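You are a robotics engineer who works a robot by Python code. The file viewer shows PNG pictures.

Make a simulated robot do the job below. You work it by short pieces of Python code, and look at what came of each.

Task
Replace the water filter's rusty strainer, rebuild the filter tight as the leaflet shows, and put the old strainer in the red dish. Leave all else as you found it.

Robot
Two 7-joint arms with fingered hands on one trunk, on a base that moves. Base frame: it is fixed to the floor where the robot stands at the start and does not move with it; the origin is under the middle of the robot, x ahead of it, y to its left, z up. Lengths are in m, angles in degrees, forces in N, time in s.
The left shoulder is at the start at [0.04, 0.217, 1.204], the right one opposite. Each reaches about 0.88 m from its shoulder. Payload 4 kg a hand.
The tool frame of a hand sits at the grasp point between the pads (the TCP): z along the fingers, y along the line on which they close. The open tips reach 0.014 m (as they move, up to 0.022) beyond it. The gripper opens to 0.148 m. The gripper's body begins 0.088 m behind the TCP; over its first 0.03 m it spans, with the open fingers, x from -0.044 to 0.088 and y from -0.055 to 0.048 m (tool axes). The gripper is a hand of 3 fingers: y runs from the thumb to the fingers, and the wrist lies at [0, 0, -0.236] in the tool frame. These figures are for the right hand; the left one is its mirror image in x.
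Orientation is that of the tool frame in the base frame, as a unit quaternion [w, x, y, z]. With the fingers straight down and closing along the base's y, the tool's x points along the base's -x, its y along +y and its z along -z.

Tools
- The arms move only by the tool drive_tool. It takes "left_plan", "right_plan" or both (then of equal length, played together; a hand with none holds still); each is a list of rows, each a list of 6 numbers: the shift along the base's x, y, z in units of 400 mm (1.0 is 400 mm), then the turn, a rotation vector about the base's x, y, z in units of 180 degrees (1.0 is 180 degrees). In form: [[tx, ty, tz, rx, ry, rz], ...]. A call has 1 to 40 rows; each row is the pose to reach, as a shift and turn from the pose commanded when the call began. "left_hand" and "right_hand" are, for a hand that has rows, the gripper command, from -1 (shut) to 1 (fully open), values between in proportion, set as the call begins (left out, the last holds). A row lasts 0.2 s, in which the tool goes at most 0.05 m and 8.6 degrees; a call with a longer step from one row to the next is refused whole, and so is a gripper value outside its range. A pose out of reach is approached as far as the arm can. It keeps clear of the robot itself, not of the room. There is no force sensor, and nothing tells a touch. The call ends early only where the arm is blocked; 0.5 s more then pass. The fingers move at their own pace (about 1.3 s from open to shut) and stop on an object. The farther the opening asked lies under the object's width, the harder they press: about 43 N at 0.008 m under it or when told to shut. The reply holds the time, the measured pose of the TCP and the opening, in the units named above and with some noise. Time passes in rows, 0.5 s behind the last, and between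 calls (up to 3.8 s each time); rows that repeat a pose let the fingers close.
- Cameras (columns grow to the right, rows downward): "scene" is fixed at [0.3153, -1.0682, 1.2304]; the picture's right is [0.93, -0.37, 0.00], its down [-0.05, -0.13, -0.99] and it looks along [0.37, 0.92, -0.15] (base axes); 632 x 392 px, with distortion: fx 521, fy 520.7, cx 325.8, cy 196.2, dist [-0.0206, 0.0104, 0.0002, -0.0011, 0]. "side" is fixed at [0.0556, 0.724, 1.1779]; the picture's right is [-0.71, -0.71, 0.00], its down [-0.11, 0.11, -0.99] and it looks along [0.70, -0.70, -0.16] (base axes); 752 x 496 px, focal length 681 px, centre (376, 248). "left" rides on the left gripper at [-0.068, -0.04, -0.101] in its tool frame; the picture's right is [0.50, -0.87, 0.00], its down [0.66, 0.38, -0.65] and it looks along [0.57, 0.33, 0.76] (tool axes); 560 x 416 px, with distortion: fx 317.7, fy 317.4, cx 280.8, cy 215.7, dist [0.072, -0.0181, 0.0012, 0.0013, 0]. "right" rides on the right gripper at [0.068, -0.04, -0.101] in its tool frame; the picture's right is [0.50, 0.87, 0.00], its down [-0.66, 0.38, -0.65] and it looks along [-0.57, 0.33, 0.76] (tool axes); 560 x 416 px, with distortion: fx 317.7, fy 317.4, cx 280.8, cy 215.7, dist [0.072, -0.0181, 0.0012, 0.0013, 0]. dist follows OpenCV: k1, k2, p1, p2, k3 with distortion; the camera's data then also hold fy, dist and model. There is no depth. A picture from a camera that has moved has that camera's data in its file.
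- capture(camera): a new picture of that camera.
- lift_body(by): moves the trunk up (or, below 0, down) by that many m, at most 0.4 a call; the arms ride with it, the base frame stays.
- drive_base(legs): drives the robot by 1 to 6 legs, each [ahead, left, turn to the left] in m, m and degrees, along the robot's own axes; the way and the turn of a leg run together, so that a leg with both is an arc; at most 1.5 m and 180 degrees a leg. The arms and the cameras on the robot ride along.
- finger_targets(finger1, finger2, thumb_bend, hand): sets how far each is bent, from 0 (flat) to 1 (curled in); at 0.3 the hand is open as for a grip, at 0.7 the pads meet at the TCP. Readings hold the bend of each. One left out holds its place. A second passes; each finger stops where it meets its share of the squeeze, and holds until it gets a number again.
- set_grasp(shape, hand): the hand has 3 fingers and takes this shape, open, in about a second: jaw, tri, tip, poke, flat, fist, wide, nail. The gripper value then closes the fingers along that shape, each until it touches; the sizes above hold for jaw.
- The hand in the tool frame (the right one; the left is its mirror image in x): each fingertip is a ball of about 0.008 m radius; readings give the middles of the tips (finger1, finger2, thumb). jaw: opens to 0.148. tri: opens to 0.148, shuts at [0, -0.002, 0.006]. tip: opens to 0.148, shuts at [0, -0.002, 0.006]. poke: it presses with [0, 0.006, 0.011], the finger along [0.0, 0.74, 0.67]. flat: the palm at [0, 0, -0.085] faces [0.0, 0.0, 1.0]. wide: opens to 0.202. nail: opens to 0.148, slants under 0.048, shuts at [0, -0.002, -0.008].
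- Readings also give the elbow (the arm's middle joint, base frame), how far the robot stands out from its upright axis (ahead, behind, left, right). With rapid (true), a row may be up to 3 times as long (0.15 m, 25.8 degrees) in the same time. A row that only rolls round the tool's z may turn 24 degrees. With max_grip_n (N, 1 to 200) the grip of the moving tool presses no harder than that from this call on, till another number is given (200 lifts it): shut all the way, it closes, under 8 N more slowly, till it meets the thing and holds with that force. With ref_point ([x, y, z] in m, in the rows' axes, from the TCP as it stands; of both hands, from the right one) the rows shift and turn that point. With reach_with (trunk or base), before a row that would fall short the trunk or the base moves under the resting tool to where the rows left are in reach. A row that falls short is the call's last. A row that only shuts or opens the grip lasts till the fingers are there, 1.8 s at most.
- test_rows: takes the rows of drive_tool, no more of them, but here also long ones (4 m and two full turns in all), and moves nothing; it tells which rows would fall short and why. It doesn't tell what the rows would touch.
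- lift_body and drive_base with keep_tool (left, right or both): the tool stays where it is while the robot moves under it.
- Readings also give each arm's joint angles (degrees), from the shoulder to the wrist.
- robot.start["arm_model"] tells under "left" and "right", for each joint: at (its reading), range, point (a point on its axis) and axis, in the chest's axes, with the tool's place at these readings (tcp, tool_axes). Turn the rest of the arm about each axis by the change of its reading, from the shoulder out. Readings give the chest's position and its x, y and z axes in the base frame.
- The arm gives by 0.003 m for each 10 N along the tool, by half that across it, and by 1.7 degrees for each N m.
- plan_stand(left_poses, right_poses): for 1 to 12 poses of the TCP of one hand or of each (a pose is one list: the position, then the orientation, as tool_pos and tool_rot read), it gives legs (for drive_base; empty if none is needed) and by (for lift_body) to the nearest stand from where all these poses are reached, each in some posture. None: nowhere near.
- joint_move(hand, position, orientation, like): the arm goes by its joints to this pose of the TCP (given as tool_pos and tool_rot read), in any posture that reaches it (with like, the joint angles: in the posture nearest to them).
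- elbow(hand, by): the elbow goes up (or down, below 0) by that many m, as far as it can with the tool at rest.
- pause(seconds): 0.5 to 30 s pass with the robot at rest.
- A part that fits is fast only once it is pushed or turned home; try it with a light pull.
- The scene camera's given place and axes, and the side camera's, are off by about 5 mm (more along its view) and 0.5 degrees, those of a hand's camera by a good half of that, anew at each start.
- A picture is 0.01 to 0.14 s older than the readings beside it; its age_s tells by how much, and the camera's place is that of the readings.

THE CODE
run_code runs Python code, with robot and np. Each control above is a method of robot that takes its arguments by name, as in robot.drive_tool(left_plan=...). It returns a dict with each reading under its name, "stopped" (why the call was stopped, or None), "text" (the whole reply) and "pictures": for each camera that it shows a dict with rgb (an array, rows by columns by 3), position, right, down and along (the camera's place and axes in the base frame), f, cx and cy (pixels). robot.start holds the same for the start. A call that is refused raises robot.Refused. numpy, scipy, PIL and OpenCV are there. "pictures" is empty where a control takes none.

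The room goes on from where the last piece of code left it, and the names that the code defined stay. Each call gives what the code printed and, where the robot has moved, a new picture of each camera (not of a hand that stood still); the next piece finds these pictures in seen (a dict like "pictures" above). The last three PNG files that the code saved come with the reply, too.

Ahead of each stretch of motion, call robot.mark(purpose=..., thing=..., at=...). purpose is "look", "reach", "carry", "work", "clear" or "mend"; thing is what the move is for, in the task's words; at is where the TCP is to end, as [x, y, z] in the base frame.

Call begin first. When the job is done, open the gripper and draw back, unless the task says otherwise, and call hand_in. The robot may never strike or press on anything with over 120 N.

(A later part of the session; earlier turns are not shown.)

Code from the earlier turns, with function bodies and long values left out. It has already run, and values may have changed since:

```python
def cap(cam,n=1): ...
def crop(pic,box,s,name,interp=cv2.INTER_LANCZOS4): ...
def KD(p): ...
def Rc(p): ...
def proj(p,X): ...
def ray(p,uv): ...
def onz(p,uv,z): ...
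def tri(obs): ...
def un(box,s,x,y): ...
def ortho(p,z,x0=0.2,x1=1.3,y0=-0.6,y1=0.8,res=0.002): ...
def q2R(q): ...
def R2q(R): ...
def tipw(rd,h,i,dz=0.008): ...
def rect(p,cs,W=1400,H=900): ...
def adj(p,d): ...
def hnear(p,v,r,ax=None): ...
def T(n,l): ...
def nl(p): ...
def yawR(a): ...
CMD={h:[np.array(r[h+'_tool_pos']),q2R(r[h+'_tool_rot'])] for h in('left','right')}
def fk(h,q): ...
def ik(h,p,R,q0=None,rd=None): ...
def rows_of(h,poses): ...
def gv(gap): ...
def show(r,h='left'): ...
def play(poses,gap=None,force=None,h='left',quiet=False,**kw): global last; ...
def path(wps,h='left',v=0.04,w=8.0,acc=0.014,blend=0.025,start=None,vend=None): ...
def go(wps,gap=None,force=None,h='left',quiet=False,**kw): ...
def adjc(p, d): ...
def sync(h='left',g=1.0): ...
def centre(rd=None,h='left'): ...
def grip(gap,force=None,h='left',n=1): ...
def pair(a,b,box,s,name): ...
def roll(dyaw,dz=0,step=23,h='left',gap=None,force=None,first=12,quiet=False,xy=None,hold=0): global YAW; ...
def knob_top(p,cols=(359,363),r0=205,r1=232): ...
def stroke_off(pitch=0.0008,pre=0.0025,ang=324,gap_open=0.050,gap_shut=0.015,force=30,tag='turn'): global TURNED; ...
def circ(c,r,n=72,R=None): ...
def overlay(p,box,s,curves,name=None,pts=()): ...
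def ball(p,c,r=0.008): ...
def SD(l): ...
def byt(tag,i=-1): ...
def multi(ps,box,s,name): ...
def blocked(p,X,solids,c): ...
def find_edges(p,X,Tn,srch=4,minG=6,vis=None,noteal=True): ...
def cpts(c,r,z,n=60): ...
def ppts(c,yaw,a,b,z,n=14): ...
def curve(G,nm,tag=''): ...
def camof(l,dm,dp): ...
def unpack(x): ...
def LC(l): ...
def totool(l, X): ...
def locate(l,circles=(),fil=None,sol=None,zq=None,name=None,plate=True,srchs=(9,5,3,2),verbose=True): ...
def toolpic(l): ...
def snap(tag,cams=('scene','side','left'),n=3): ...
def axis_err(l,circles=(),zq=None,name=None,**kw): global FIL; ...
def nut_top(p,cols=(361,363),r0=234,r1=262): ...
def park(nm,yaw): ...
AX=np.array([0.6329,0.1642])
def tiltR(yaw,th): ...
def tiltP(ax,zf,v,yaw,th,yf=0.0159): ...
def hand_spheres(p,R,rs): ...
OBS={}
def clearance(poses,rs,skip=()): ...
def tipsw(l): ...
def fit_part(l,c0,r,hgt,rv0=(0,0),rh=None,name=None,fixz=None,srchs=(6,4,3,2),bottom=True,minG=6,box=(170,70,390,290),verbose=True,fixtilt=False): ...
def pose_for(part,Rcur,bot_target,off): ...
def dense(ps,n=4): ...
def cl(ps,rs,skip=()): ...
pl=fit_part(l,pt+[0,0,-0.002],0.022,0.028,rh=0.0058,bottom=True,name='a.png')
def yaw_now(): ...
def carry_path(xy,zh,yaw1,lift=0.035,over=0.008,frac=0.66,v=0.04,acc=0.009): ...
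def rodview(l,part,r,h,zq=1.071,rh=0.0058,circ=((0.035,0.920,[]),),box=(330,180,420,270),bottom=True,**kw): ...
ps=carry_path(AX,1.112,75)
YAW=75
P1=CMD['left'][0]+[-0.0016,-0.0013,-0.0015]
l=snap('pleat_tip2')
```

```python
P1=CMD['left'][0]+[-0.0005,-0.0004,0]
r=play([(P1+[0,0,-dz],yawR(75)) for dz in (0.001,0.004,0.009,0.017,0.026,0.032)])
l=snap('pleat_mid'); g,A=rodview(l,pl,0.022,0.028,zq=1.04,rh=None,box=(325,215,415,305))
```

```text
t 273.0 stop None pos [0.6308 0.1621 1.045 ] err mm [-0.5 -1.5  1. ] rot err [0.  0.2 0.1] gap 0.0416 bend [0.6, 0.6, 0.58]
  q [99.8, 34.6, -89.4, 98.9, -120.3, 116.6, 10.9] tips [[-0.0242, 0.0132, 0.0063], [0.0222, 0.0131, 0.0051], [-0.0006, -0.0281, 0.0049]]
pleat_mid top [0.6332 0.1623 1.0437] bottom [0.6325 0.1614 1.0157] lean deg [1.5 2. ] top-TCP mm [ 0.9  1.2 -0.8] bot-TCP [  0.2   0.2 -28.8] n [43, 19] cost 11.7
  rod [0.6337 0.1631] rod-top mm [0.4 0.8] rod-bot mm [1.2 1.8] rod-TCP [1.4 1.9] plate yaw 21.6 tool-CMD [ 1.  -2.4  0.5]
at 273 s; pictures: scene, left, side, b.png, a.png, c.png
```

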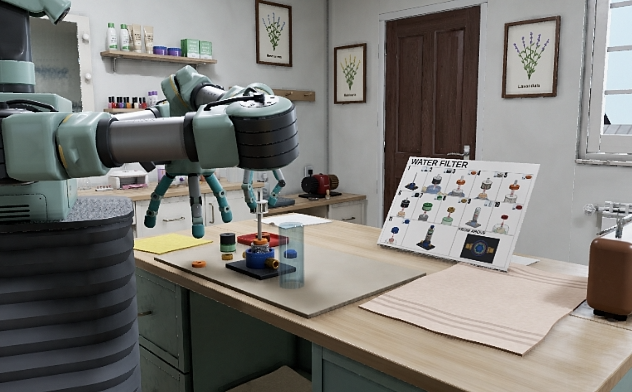

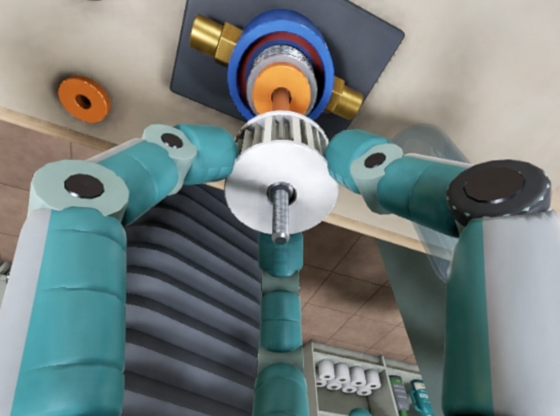

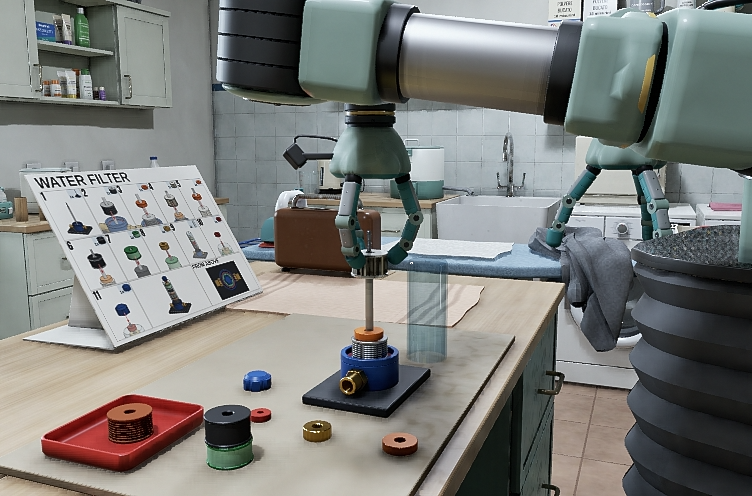

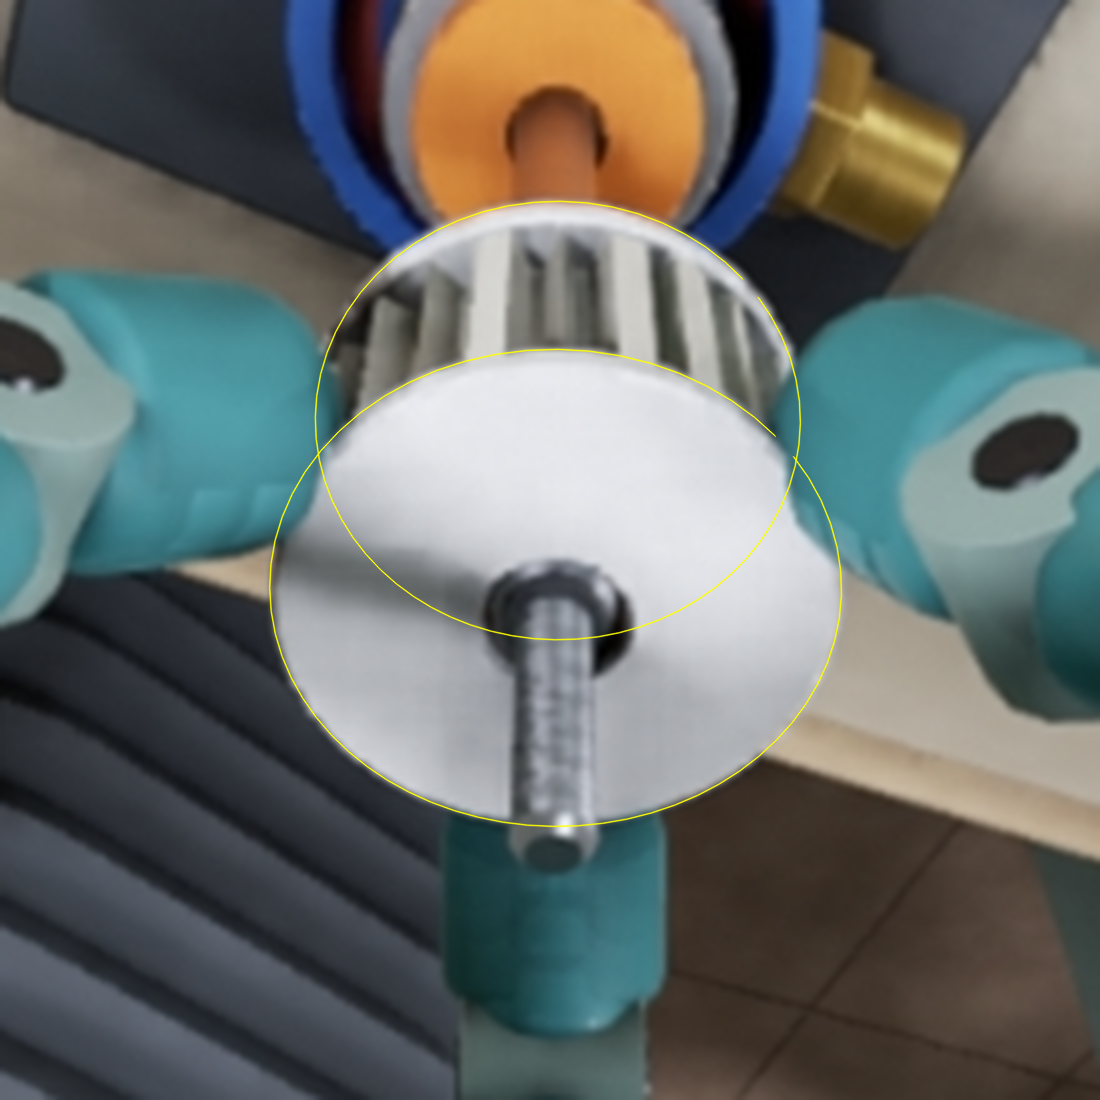

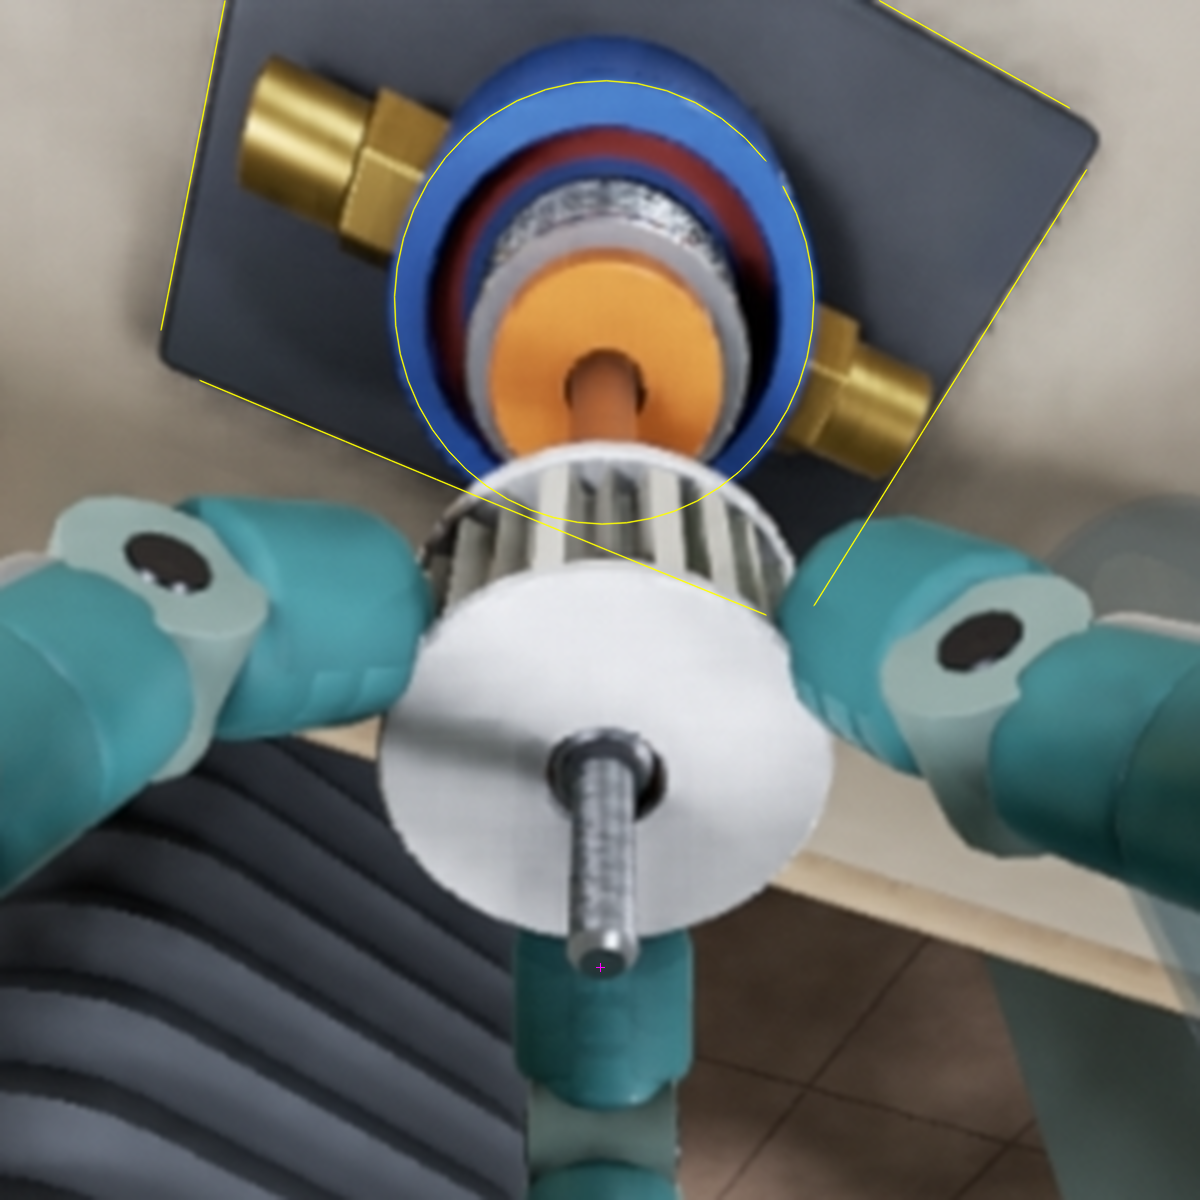

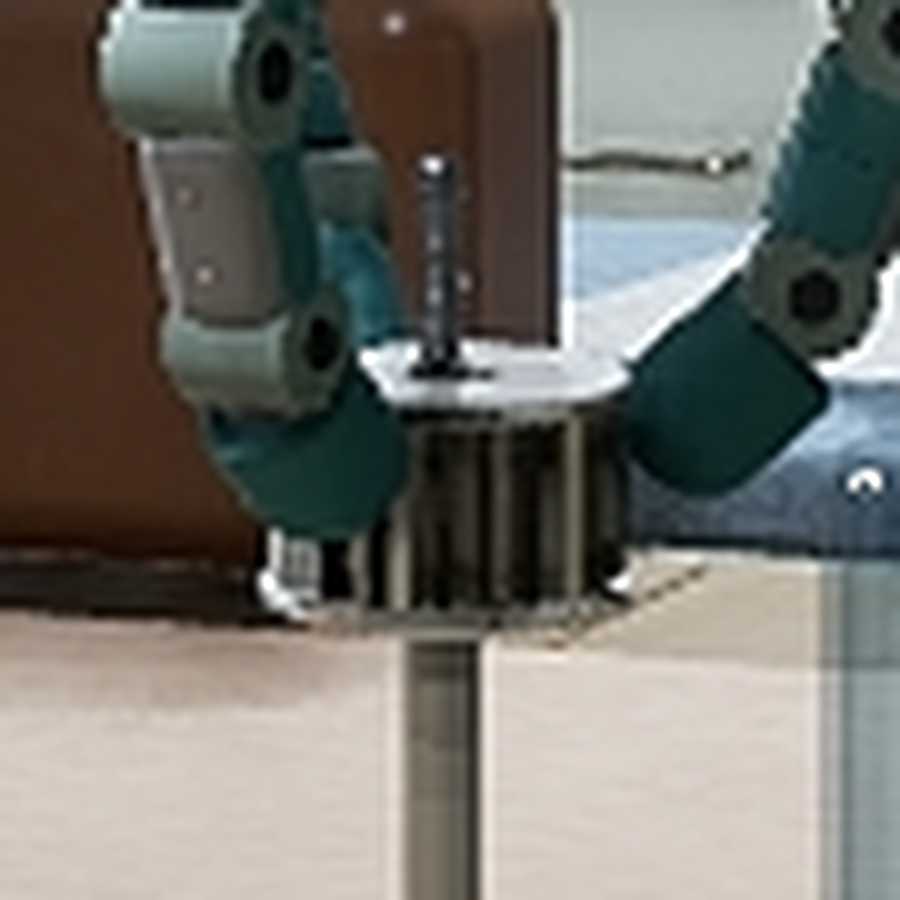

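```python
AX2=np.array([0.6325,0.1643])
r=go([(np.r_[AX2,1.030],yawR(75)),(np.r_[AX2,0.9885],yawR(75))],v=0.014,acc=0.007,vend=0.005,blend=0.005)
l=snap('pleat_low2'); g,A=rodview(l,pl,0.022,0.028,zq=0.98,rh=None,box=(325,215,415,345))
robot.mark(purpose='clear',thing='pleated disc',at=[float(a) for a in CMD['left'][0]])
r=grip(0.060,force=13)
l=snap('pleat_seated')
multi([byt('ring_released')['side'],byt('pleat_low2')['side'],l['side']],(330,215,410,365),6,'c.png')
```

```text
t 274.5 stop None pos [0.6331 0.162  0.9907] err mm [ 0.6 -2.3  2.2] rot err [0.  0.2 0. ] gap 0.0415 bend [0.6, 0.6, 0.58]
  q [93.6, 35.0, -90.3, 99.9, -123.2, 111.4, 13.9] tips [[-0.0242, 0.0132, 0.0063], [0.0222, 0.0131, 0.0051], [-0.0006, -0.0281, 0.0049]]
pleat_low2 top [0.6349 0.1614 0.9897] bottom [0.6341 0.1604 0.9617] lean deg [1.7 2. ] top-TCP mm [ 0.7  0.9 -1.1] bot-TCP [ -0.2  -0.1 -29.1] n [42, 19] cost 14.1
  rod [0.6341 0.1615] rod-top mm [-0.7  0.2] rod-bot mm [0.1 1.1] rod-TCP [-0.1  1.1] plate yaw 21.3 tool-CMD [ 1.7 -3.8  2.3]
t 275.7 stop None pos [0.633  0.1617 0.9905] err mm [ 0.5 -2.6  2. ] rot err [0.  0.2 0. ] gap 0.0598 bend [0.54, 0.54, 0.54]
  q [93.5, 35.0, -90.3, 100.0, -123.2, 111.3, 14.0] tips [[-0.0322, 0.0195, 0.0064], [0.0336, 0.0198, 0.0069], [0.0002, -0.039, 0.0061]]
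at 276 s; pictures: scene, left, side, b.png, a.png, c.png
```

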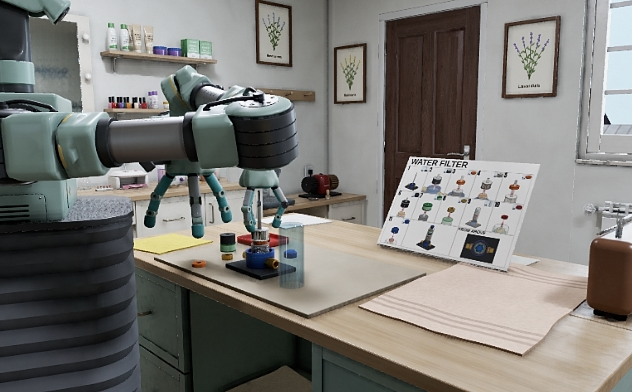

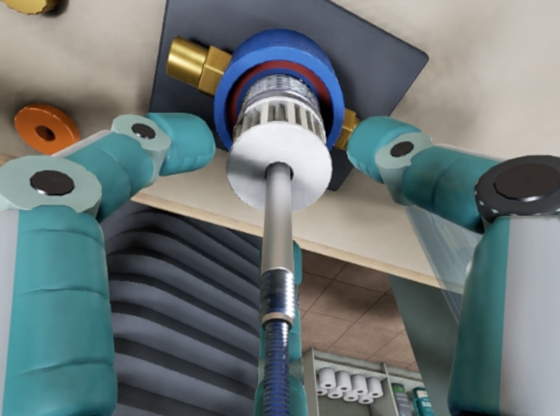

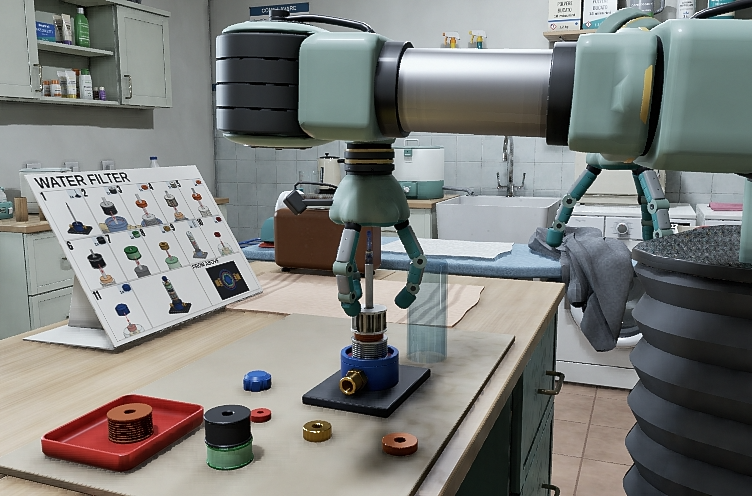

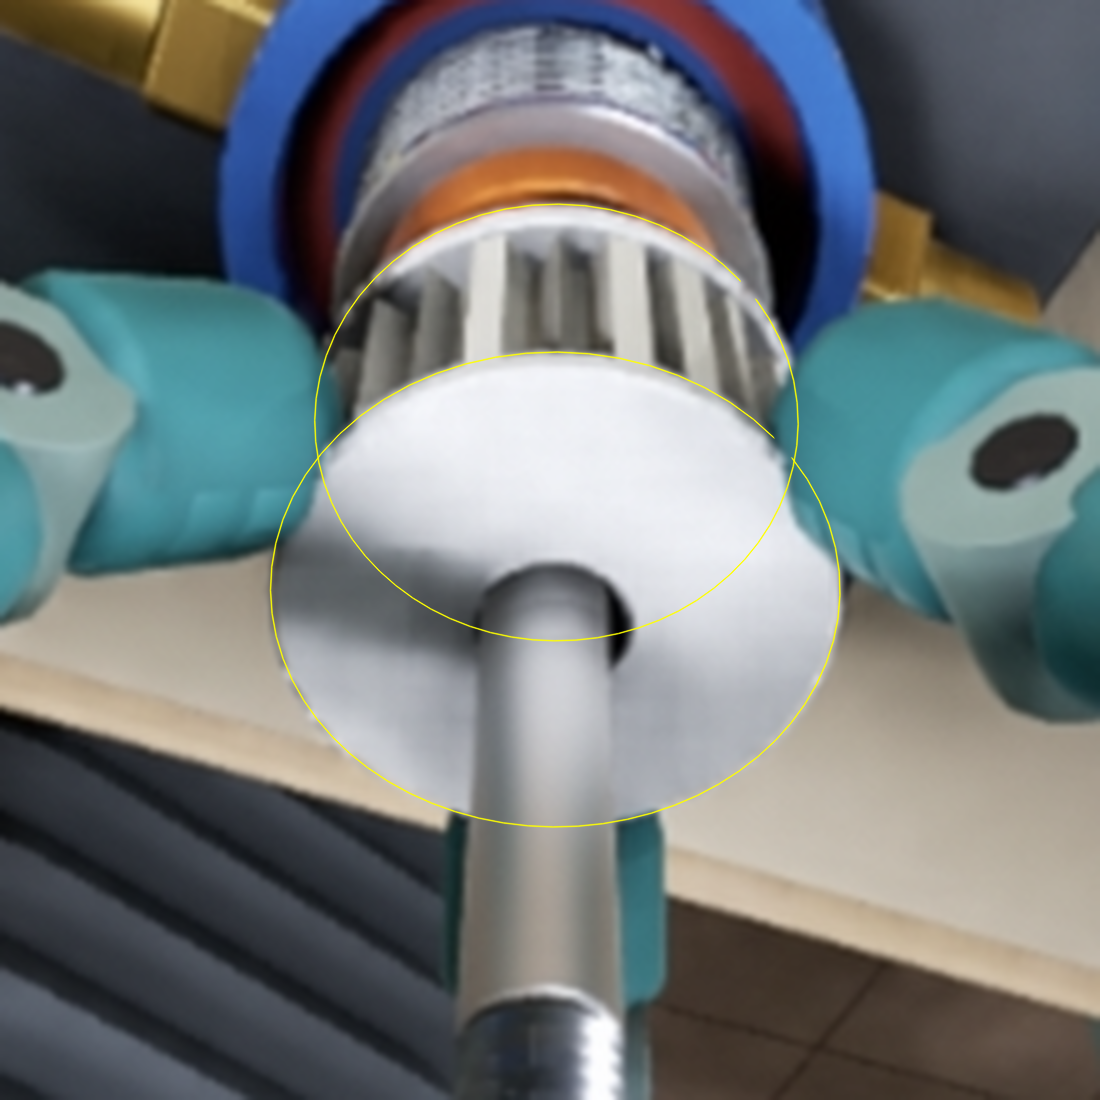

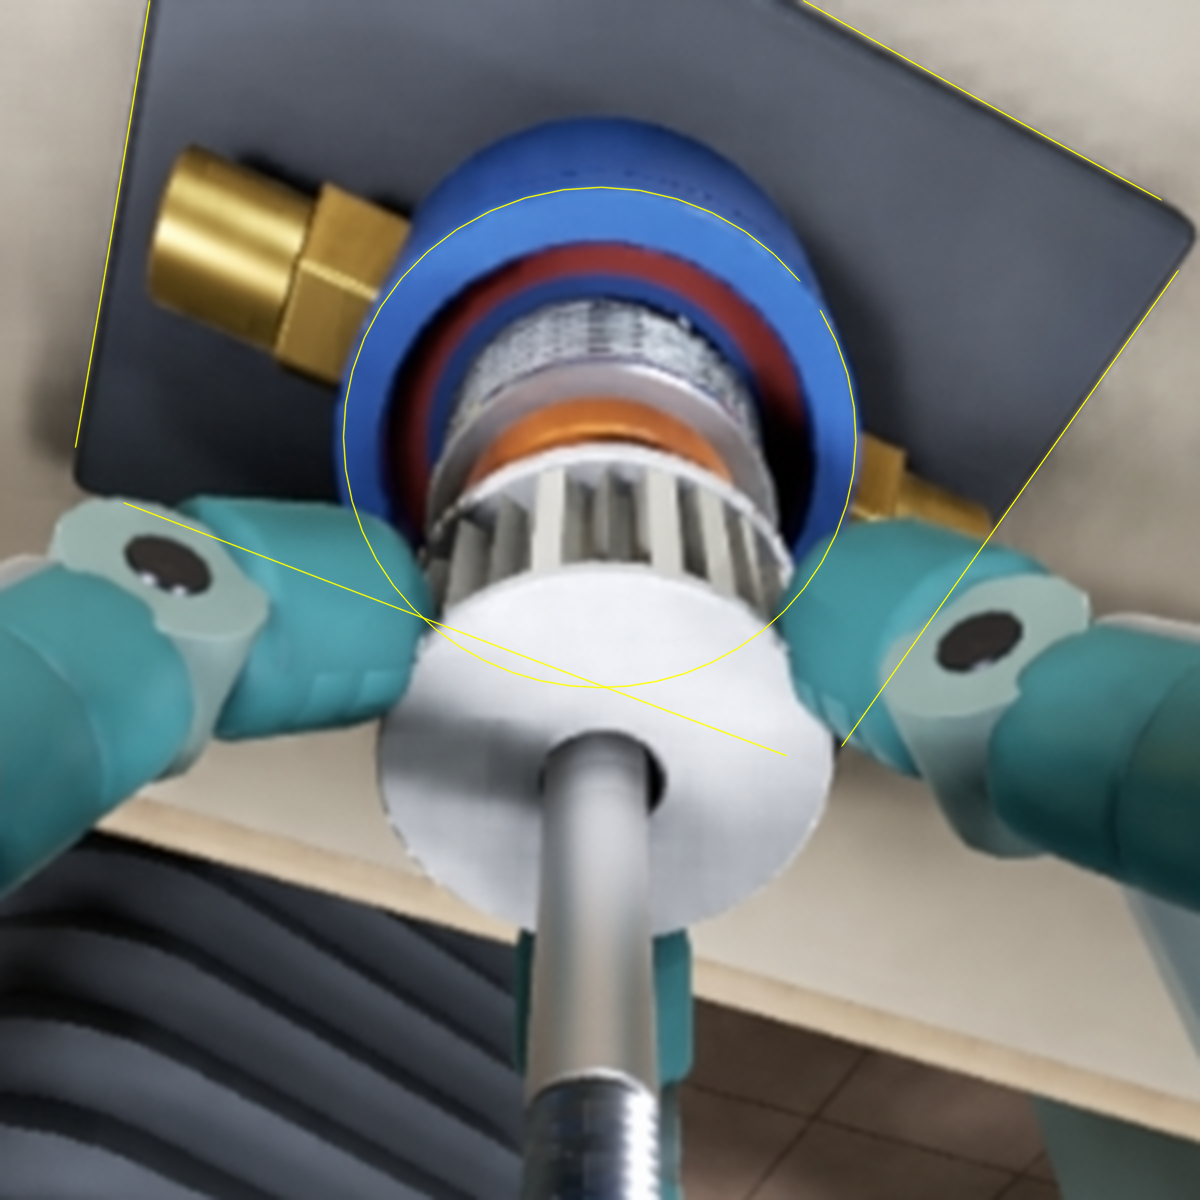

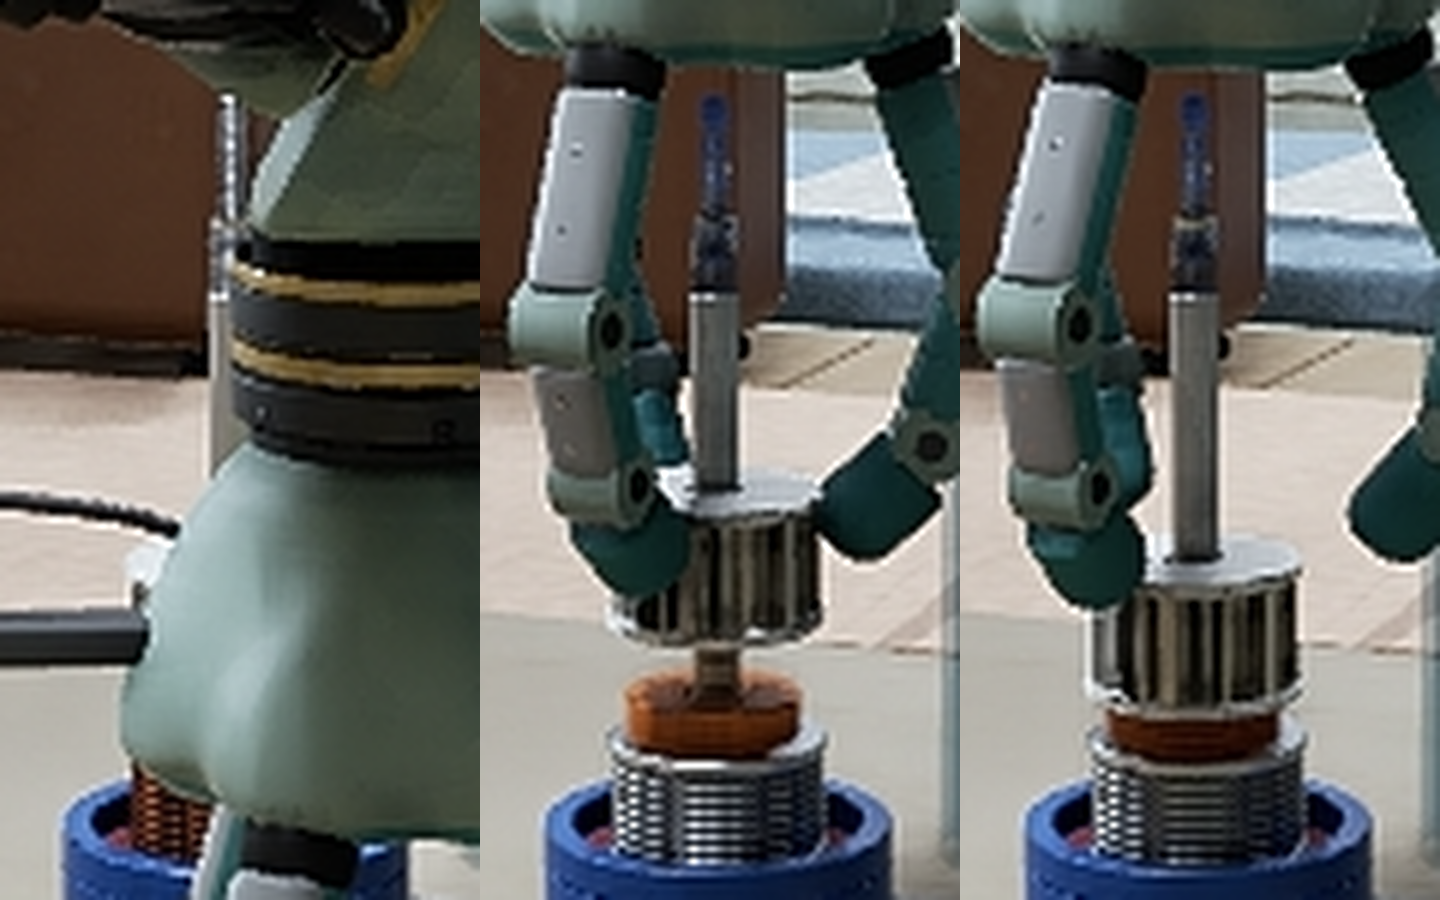

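```python
l=byt('ring_released'); pt,Rt=toolpic(l)
r1=fit_part(l,np.r_[pt[:2],0.8808],0.0175,0.0098,rh=0.0058,bottom=False,fixtilt=True); print(l['cmd'][0],pt)
def leave_path(xy,zend,yaw1,ztop=1.100,zapp=0.05,frac=0.34,v=0.04,acc=0.012):
    P0=CMD['left'][0].copy(); y0=yaw_now(); Pe=np.r_[xy,zend]; mid=P0+(Pe-P0)*frac; mid[2]=ztop
    return path([(np.r_[P0[:2],ztop],yawR(y0+0.04*(yaw1-y0))),(mid,yawR(y0+0.25*(yaw1-y0))),(Pe+[0,0,zapp],yawR(y0+0.9*(yaw1-y0))),(Pe,yawR(yaw1))],v=v,acc=acc,vend=0.009,blend=0.025)
OBS['stack']=(AX,0.0225,0.975); OBS['tower']=(np.array([0.5975,0.3906]),0.023,0.918)
RX=l['cmd'][0][:2]+(r1['top']-pt)[:2]
ps=leave_path(RX,0.900,75); c=cl(ps[1:],[0.038]*3); print(len(ps),c)
assert c.get('tip',(99,))[0]>8
robot.mark(purpose='reach',thing='upper orange ring',at=[*map(float,RX),0.886])
r=play(ps)
l=snap('over_ring1'); pt,Rt=toolpic(l); print(pt-CMD['left'][0])
r1=fit_part(l,r1['top'],0.0175,0.0098,rh=0.0058,bottom=False,fixtilt=True,name='a.png',srchs=(9,5,3,2))
```

```text
ring_released top [0.4969 0.2551 0.8801] bottom [0.4969 0.2551 0.8703] lean deg [0. 0.] top-TCP mm [-0.8  0.5 -8.2] bot-TCP [ -0.8   0.5 -18. ] n [64, 20] cost 9.7
[0.4946 0.2557 0.887 ] [0.4977 0.2546 0.8883]
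14 {'mat': (13.0, 38, 'f150'), 'rod': (24.1, 4, 'f270'), 'tip': (11.7, 0, 'palm'), 'plate': (29.4, 38, 'f270'), 'ring': (15.0, 38, 'f270'), 'stack': (13.8, 0, 'f270')}
t 279.2 stop None pos [0.4947 0.2549 0.9024] err mm [ 0.9 -1.3  2.4] rot err [-0.   0.3  0. ] gap 0.0587 bend [0.54, 0.54, 0.54]
  q [82.0, 58.3, -93.4, 130.9, -132.0, 102.8, 26.3] tips [[-0.0322, 0.0195, 0.0064], [0.0336, 0.0198, 0.0069], [0.0002, -0.039, 0.0061]]
[ 0.0016 -0.0007  0.0028]
over_ring1 top [0.4956 0.2558 0.8803] bottom [0.4956 0.2558 0.8705] lean deg [-0.  0.] top-TCP mm [  0.2   0.3 -22.5] bot-TCP [  0.2   0.3 -32.3] n [64, 20] cost 7.2
at 279 s; pictures: scene, left, side, a.png
```

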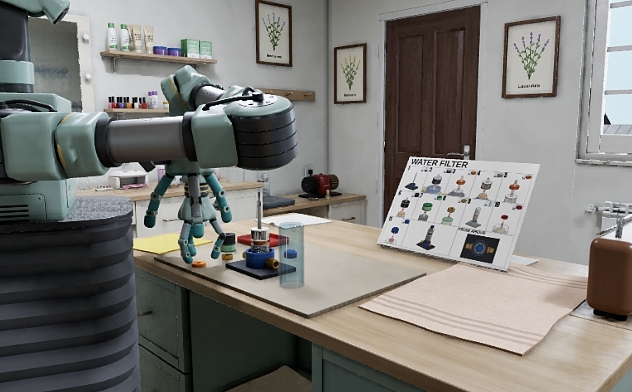

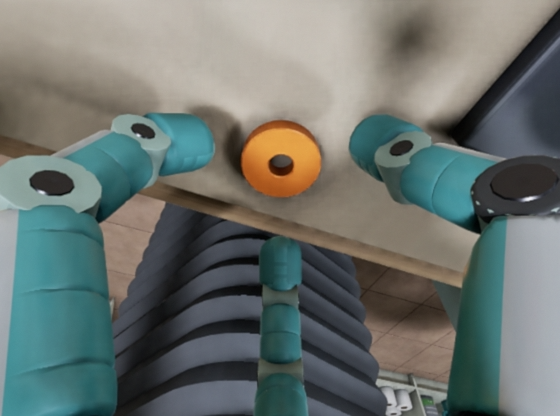

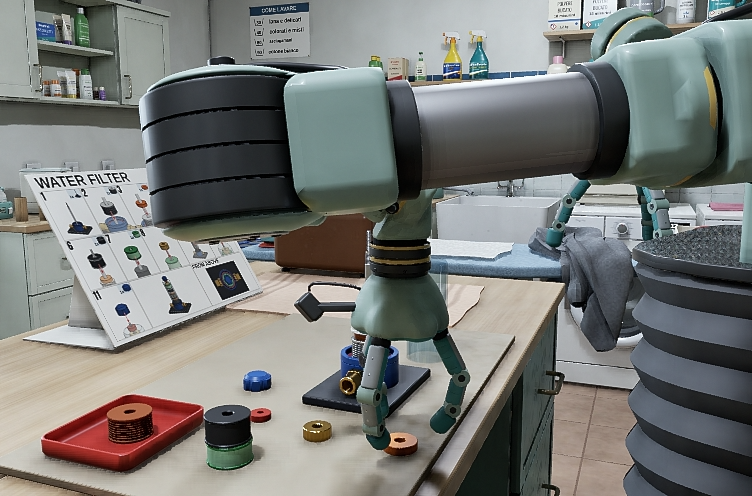

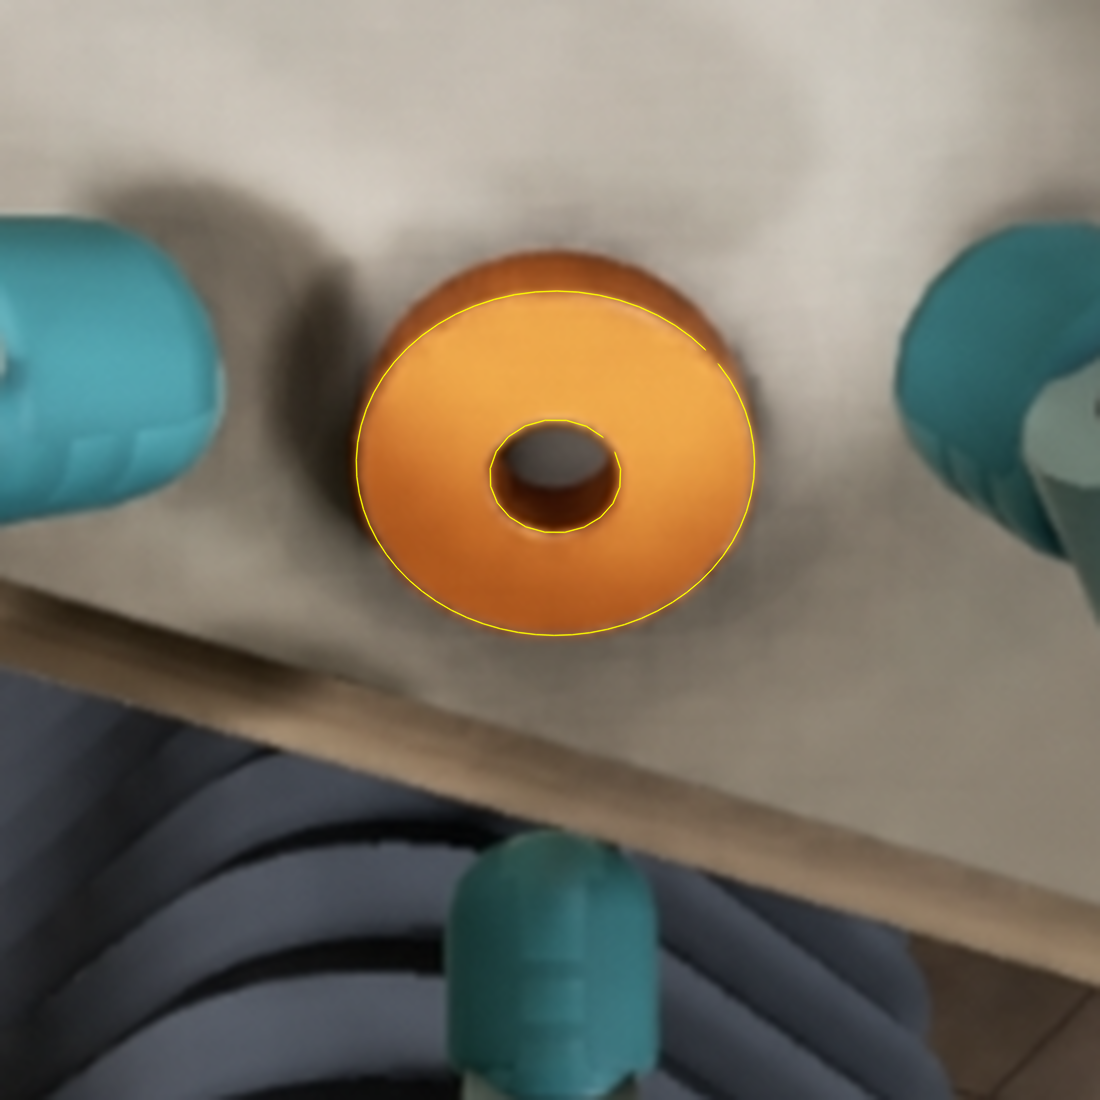

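```python
P1=CMD['left'][0]+[0,0,-0.0167]
r=go([(P1,yawR(75))],v=0.008,acc=0.006,vend=0.004,gap=0.048,force=12)
l=snap('at_ring1b'); r1=fit_part(l,r1['top'],0.0175,0.0098,rh=0.0058,bottom=False,fixtilt=True)
dz=(r1['top']-toolpic(l)[0])[2]
if -0.0064<dz<-0.0042:
    r=grip(0.020,force=12)
    l=snap('grip_ring1b'); centre()
    r1=fit_part(l,r1['top'],0.0175,0.0098,rh=0.0058,bottom=False,name='a.png')
crop(l['side'],(350,400,460,470),8,'c.png')
```

```text
t 281.1 stop None pos [0.4948 0.2563 0.8842] err mm [1.  0.1 0.9] rot err [-0.1  0.1  0.1] gap 0.0496 bend [0.57, 0.57, 0.56]
  q [79.6, 58.0, -94.2, 130.1, -134.0, 100.9, 27.1] tips [[-0.0271, 0.0159, 0.0056], [0.0271, 0.016, 0.0051], [-0.0001, -0.0321, 0.0052]]
at_ring1b top [0.4969 0.2564 0.8791] bottom [0.4969 0.2564 0.8693] lean deg [0. 0.] top-TCP mm [ 0.6  0.6 -4.9] bot-TCP [  0.6   0.6 -14.7] n [64, 20] cost 10.0
t 282.0 stop None pos [0.495  0.2563 0.8839] err mm [1.2 0.1 0.6] rot err [-0.   0.3  0.1] gap 0.0323 bend [0.62, 0.62, 0.62]
  q [79.6, 58.0, -94.2, 130.0, -134.0, 100.9, 27.0] tips [[-0.0203, 0.011, 0.0049], [0.0201, 0.0106, 0.0055], [-0.0002, -0.0225, 0.0053]]
  centre tool mm [-0.2  0.3  5.2] R mm 14.8 world [0.4948 0.2566 0.8787]
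grip_ring1b top [0.4962 0.2564 0.8791] bottom [0.496  0.2565 0.8693] lean deg [ 1.3 -0.1] top-TCP mm [-0.3  0.6 -4.5] bot-TCP [ -0.5   0.6 -14.3] n [39, 20] cost 8.2
at 282 s; pictures: scene, left, side, a.png, c.png
```

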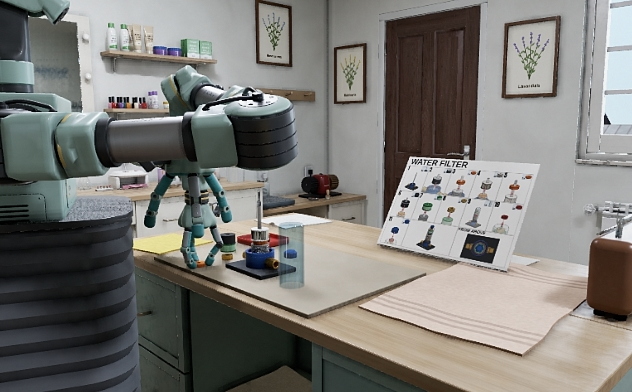

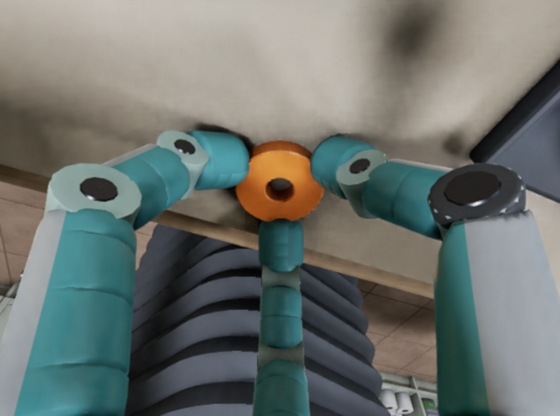

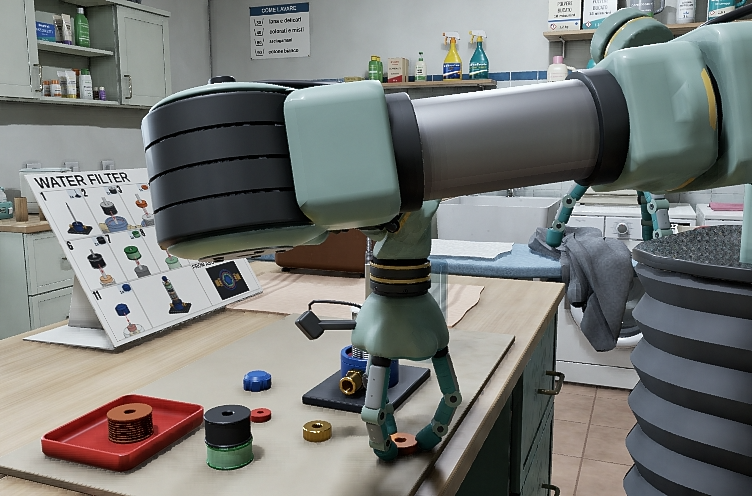

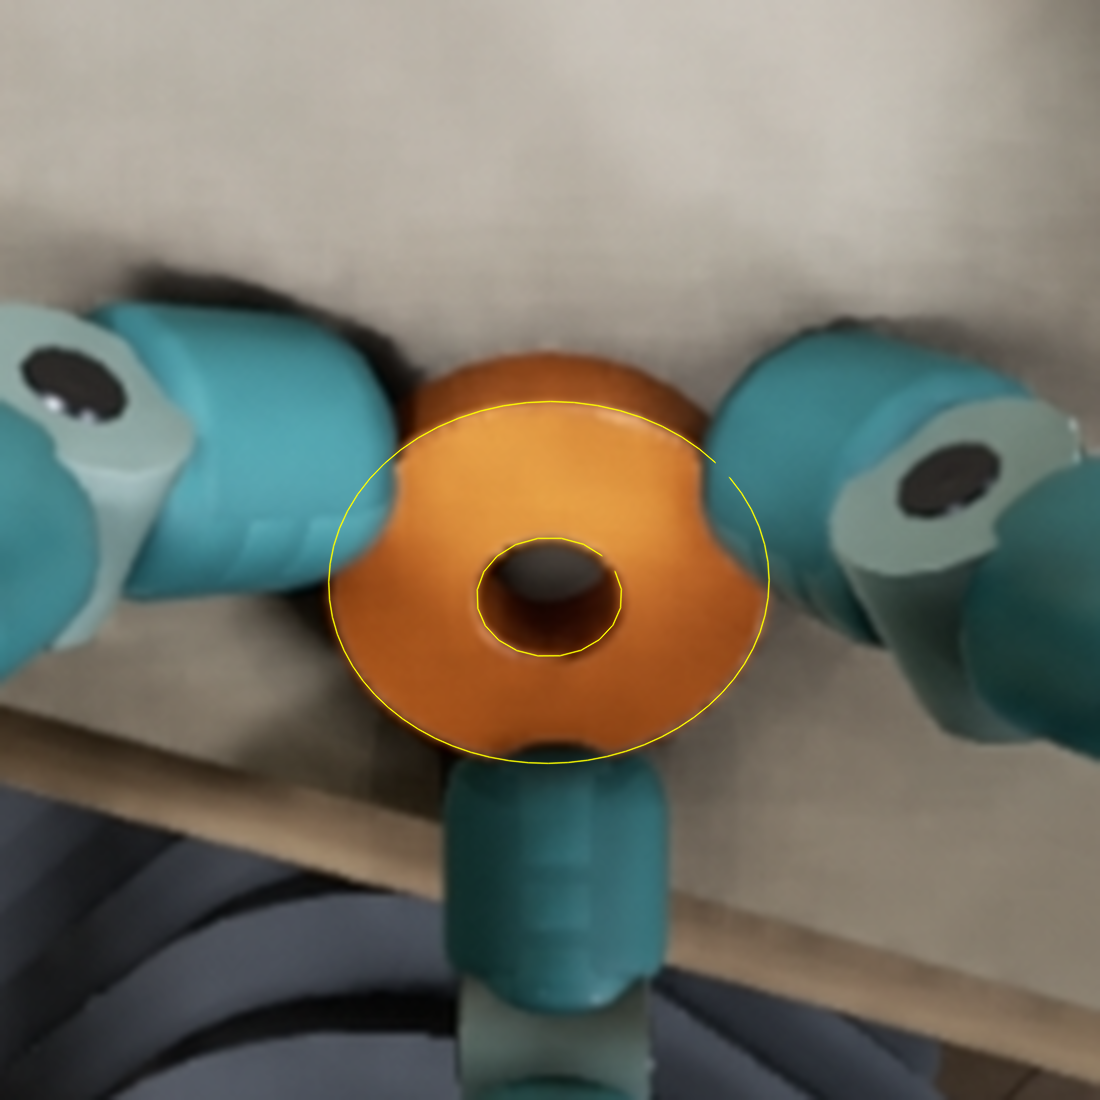

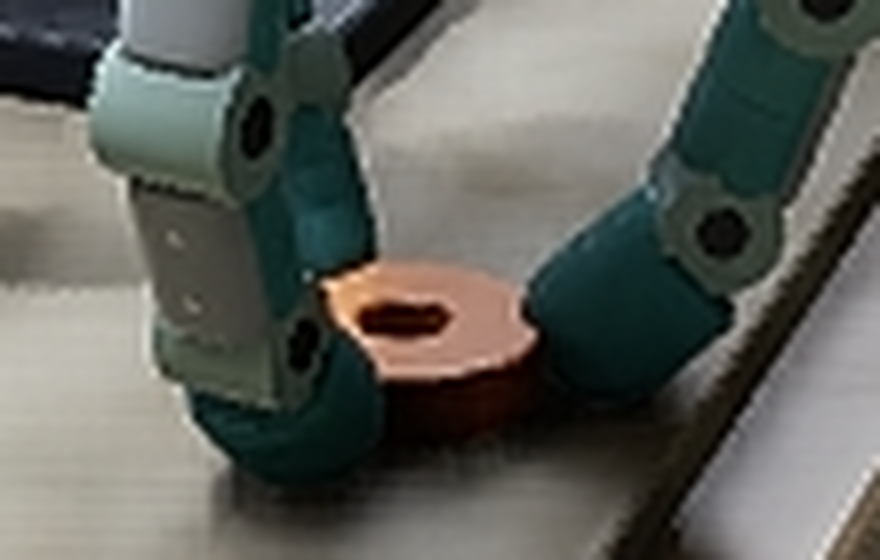

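```python
OBS.pop('ring',None); SOL=[(0.035,0.87,0.92),(0.022,0.92,0.975),(0.005,0.9,1.071)]
robot.mark(purpose='carry',thing='upper orange ring onto the rod',at=[*map(float,AX2),0.989])
ps=carry_path(AX2,1.0915,75,over=0.016,frac=0.55); c=cl(ps[2:],[0.023]*3); print(len(ps),c)
for p,R in ps[-7:]: print(np.round(np.linalg.norm(p[:2]-AX),4),round(p[2]-0.0145,4))
assert c['tip'][0]>8
r=play(ps)
l=snap('ring1_over'); g,A=rodview(l,r1,0.0175,0.0098,bottom=False)
```

```text
13 {'mat': (10.9, 0, 'f150'), 'tip': (15.8, 32, 'f270')}
0.0982 1.0477
0.0799 1.0803
0.0525 1.0942
0.0242 1.094
0.0038 1.0924
0.0004 1.0825
0.0004 1.077
t 285.0 stop None pos [0.6317 0.1609 1.0929] err mm [-0.8 -3.4  1.4] rot err [0.  0.2 0. ] gap 0.0323 bend [0.62, 0.62, 0.62]
  q [105.5, 33.5, -89.6, 95.5, -117.7, 120.7, 6.8] tips [[-0.0203, 0.011, 0.0049], [0.0201, 0.0106, 0.0055], [-0.0002, -0.0225, 0.0053]]
ring1_over top [0.6325 0.1616 1.0869] bottom [0.6321 0.1614 1.0771] lean deg [2.7 1.1] top-TCP mm [-0.9  0.  -5.8] bot-TCP [ -1.4  -0.2 -15.6] n [39, 20] cost 12.9
  rod [0.6331 0.1639] rod-top mm [0.6 2.3] rod-bot mm [1.1 2.5] rod-TCP [-0.3  2.3] plate yaw 21.4 tool-CMD [ 0.9 -2.7  1.2]
at 285 s; pictures: scene, left, side, b.png, a.png, c.png
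```

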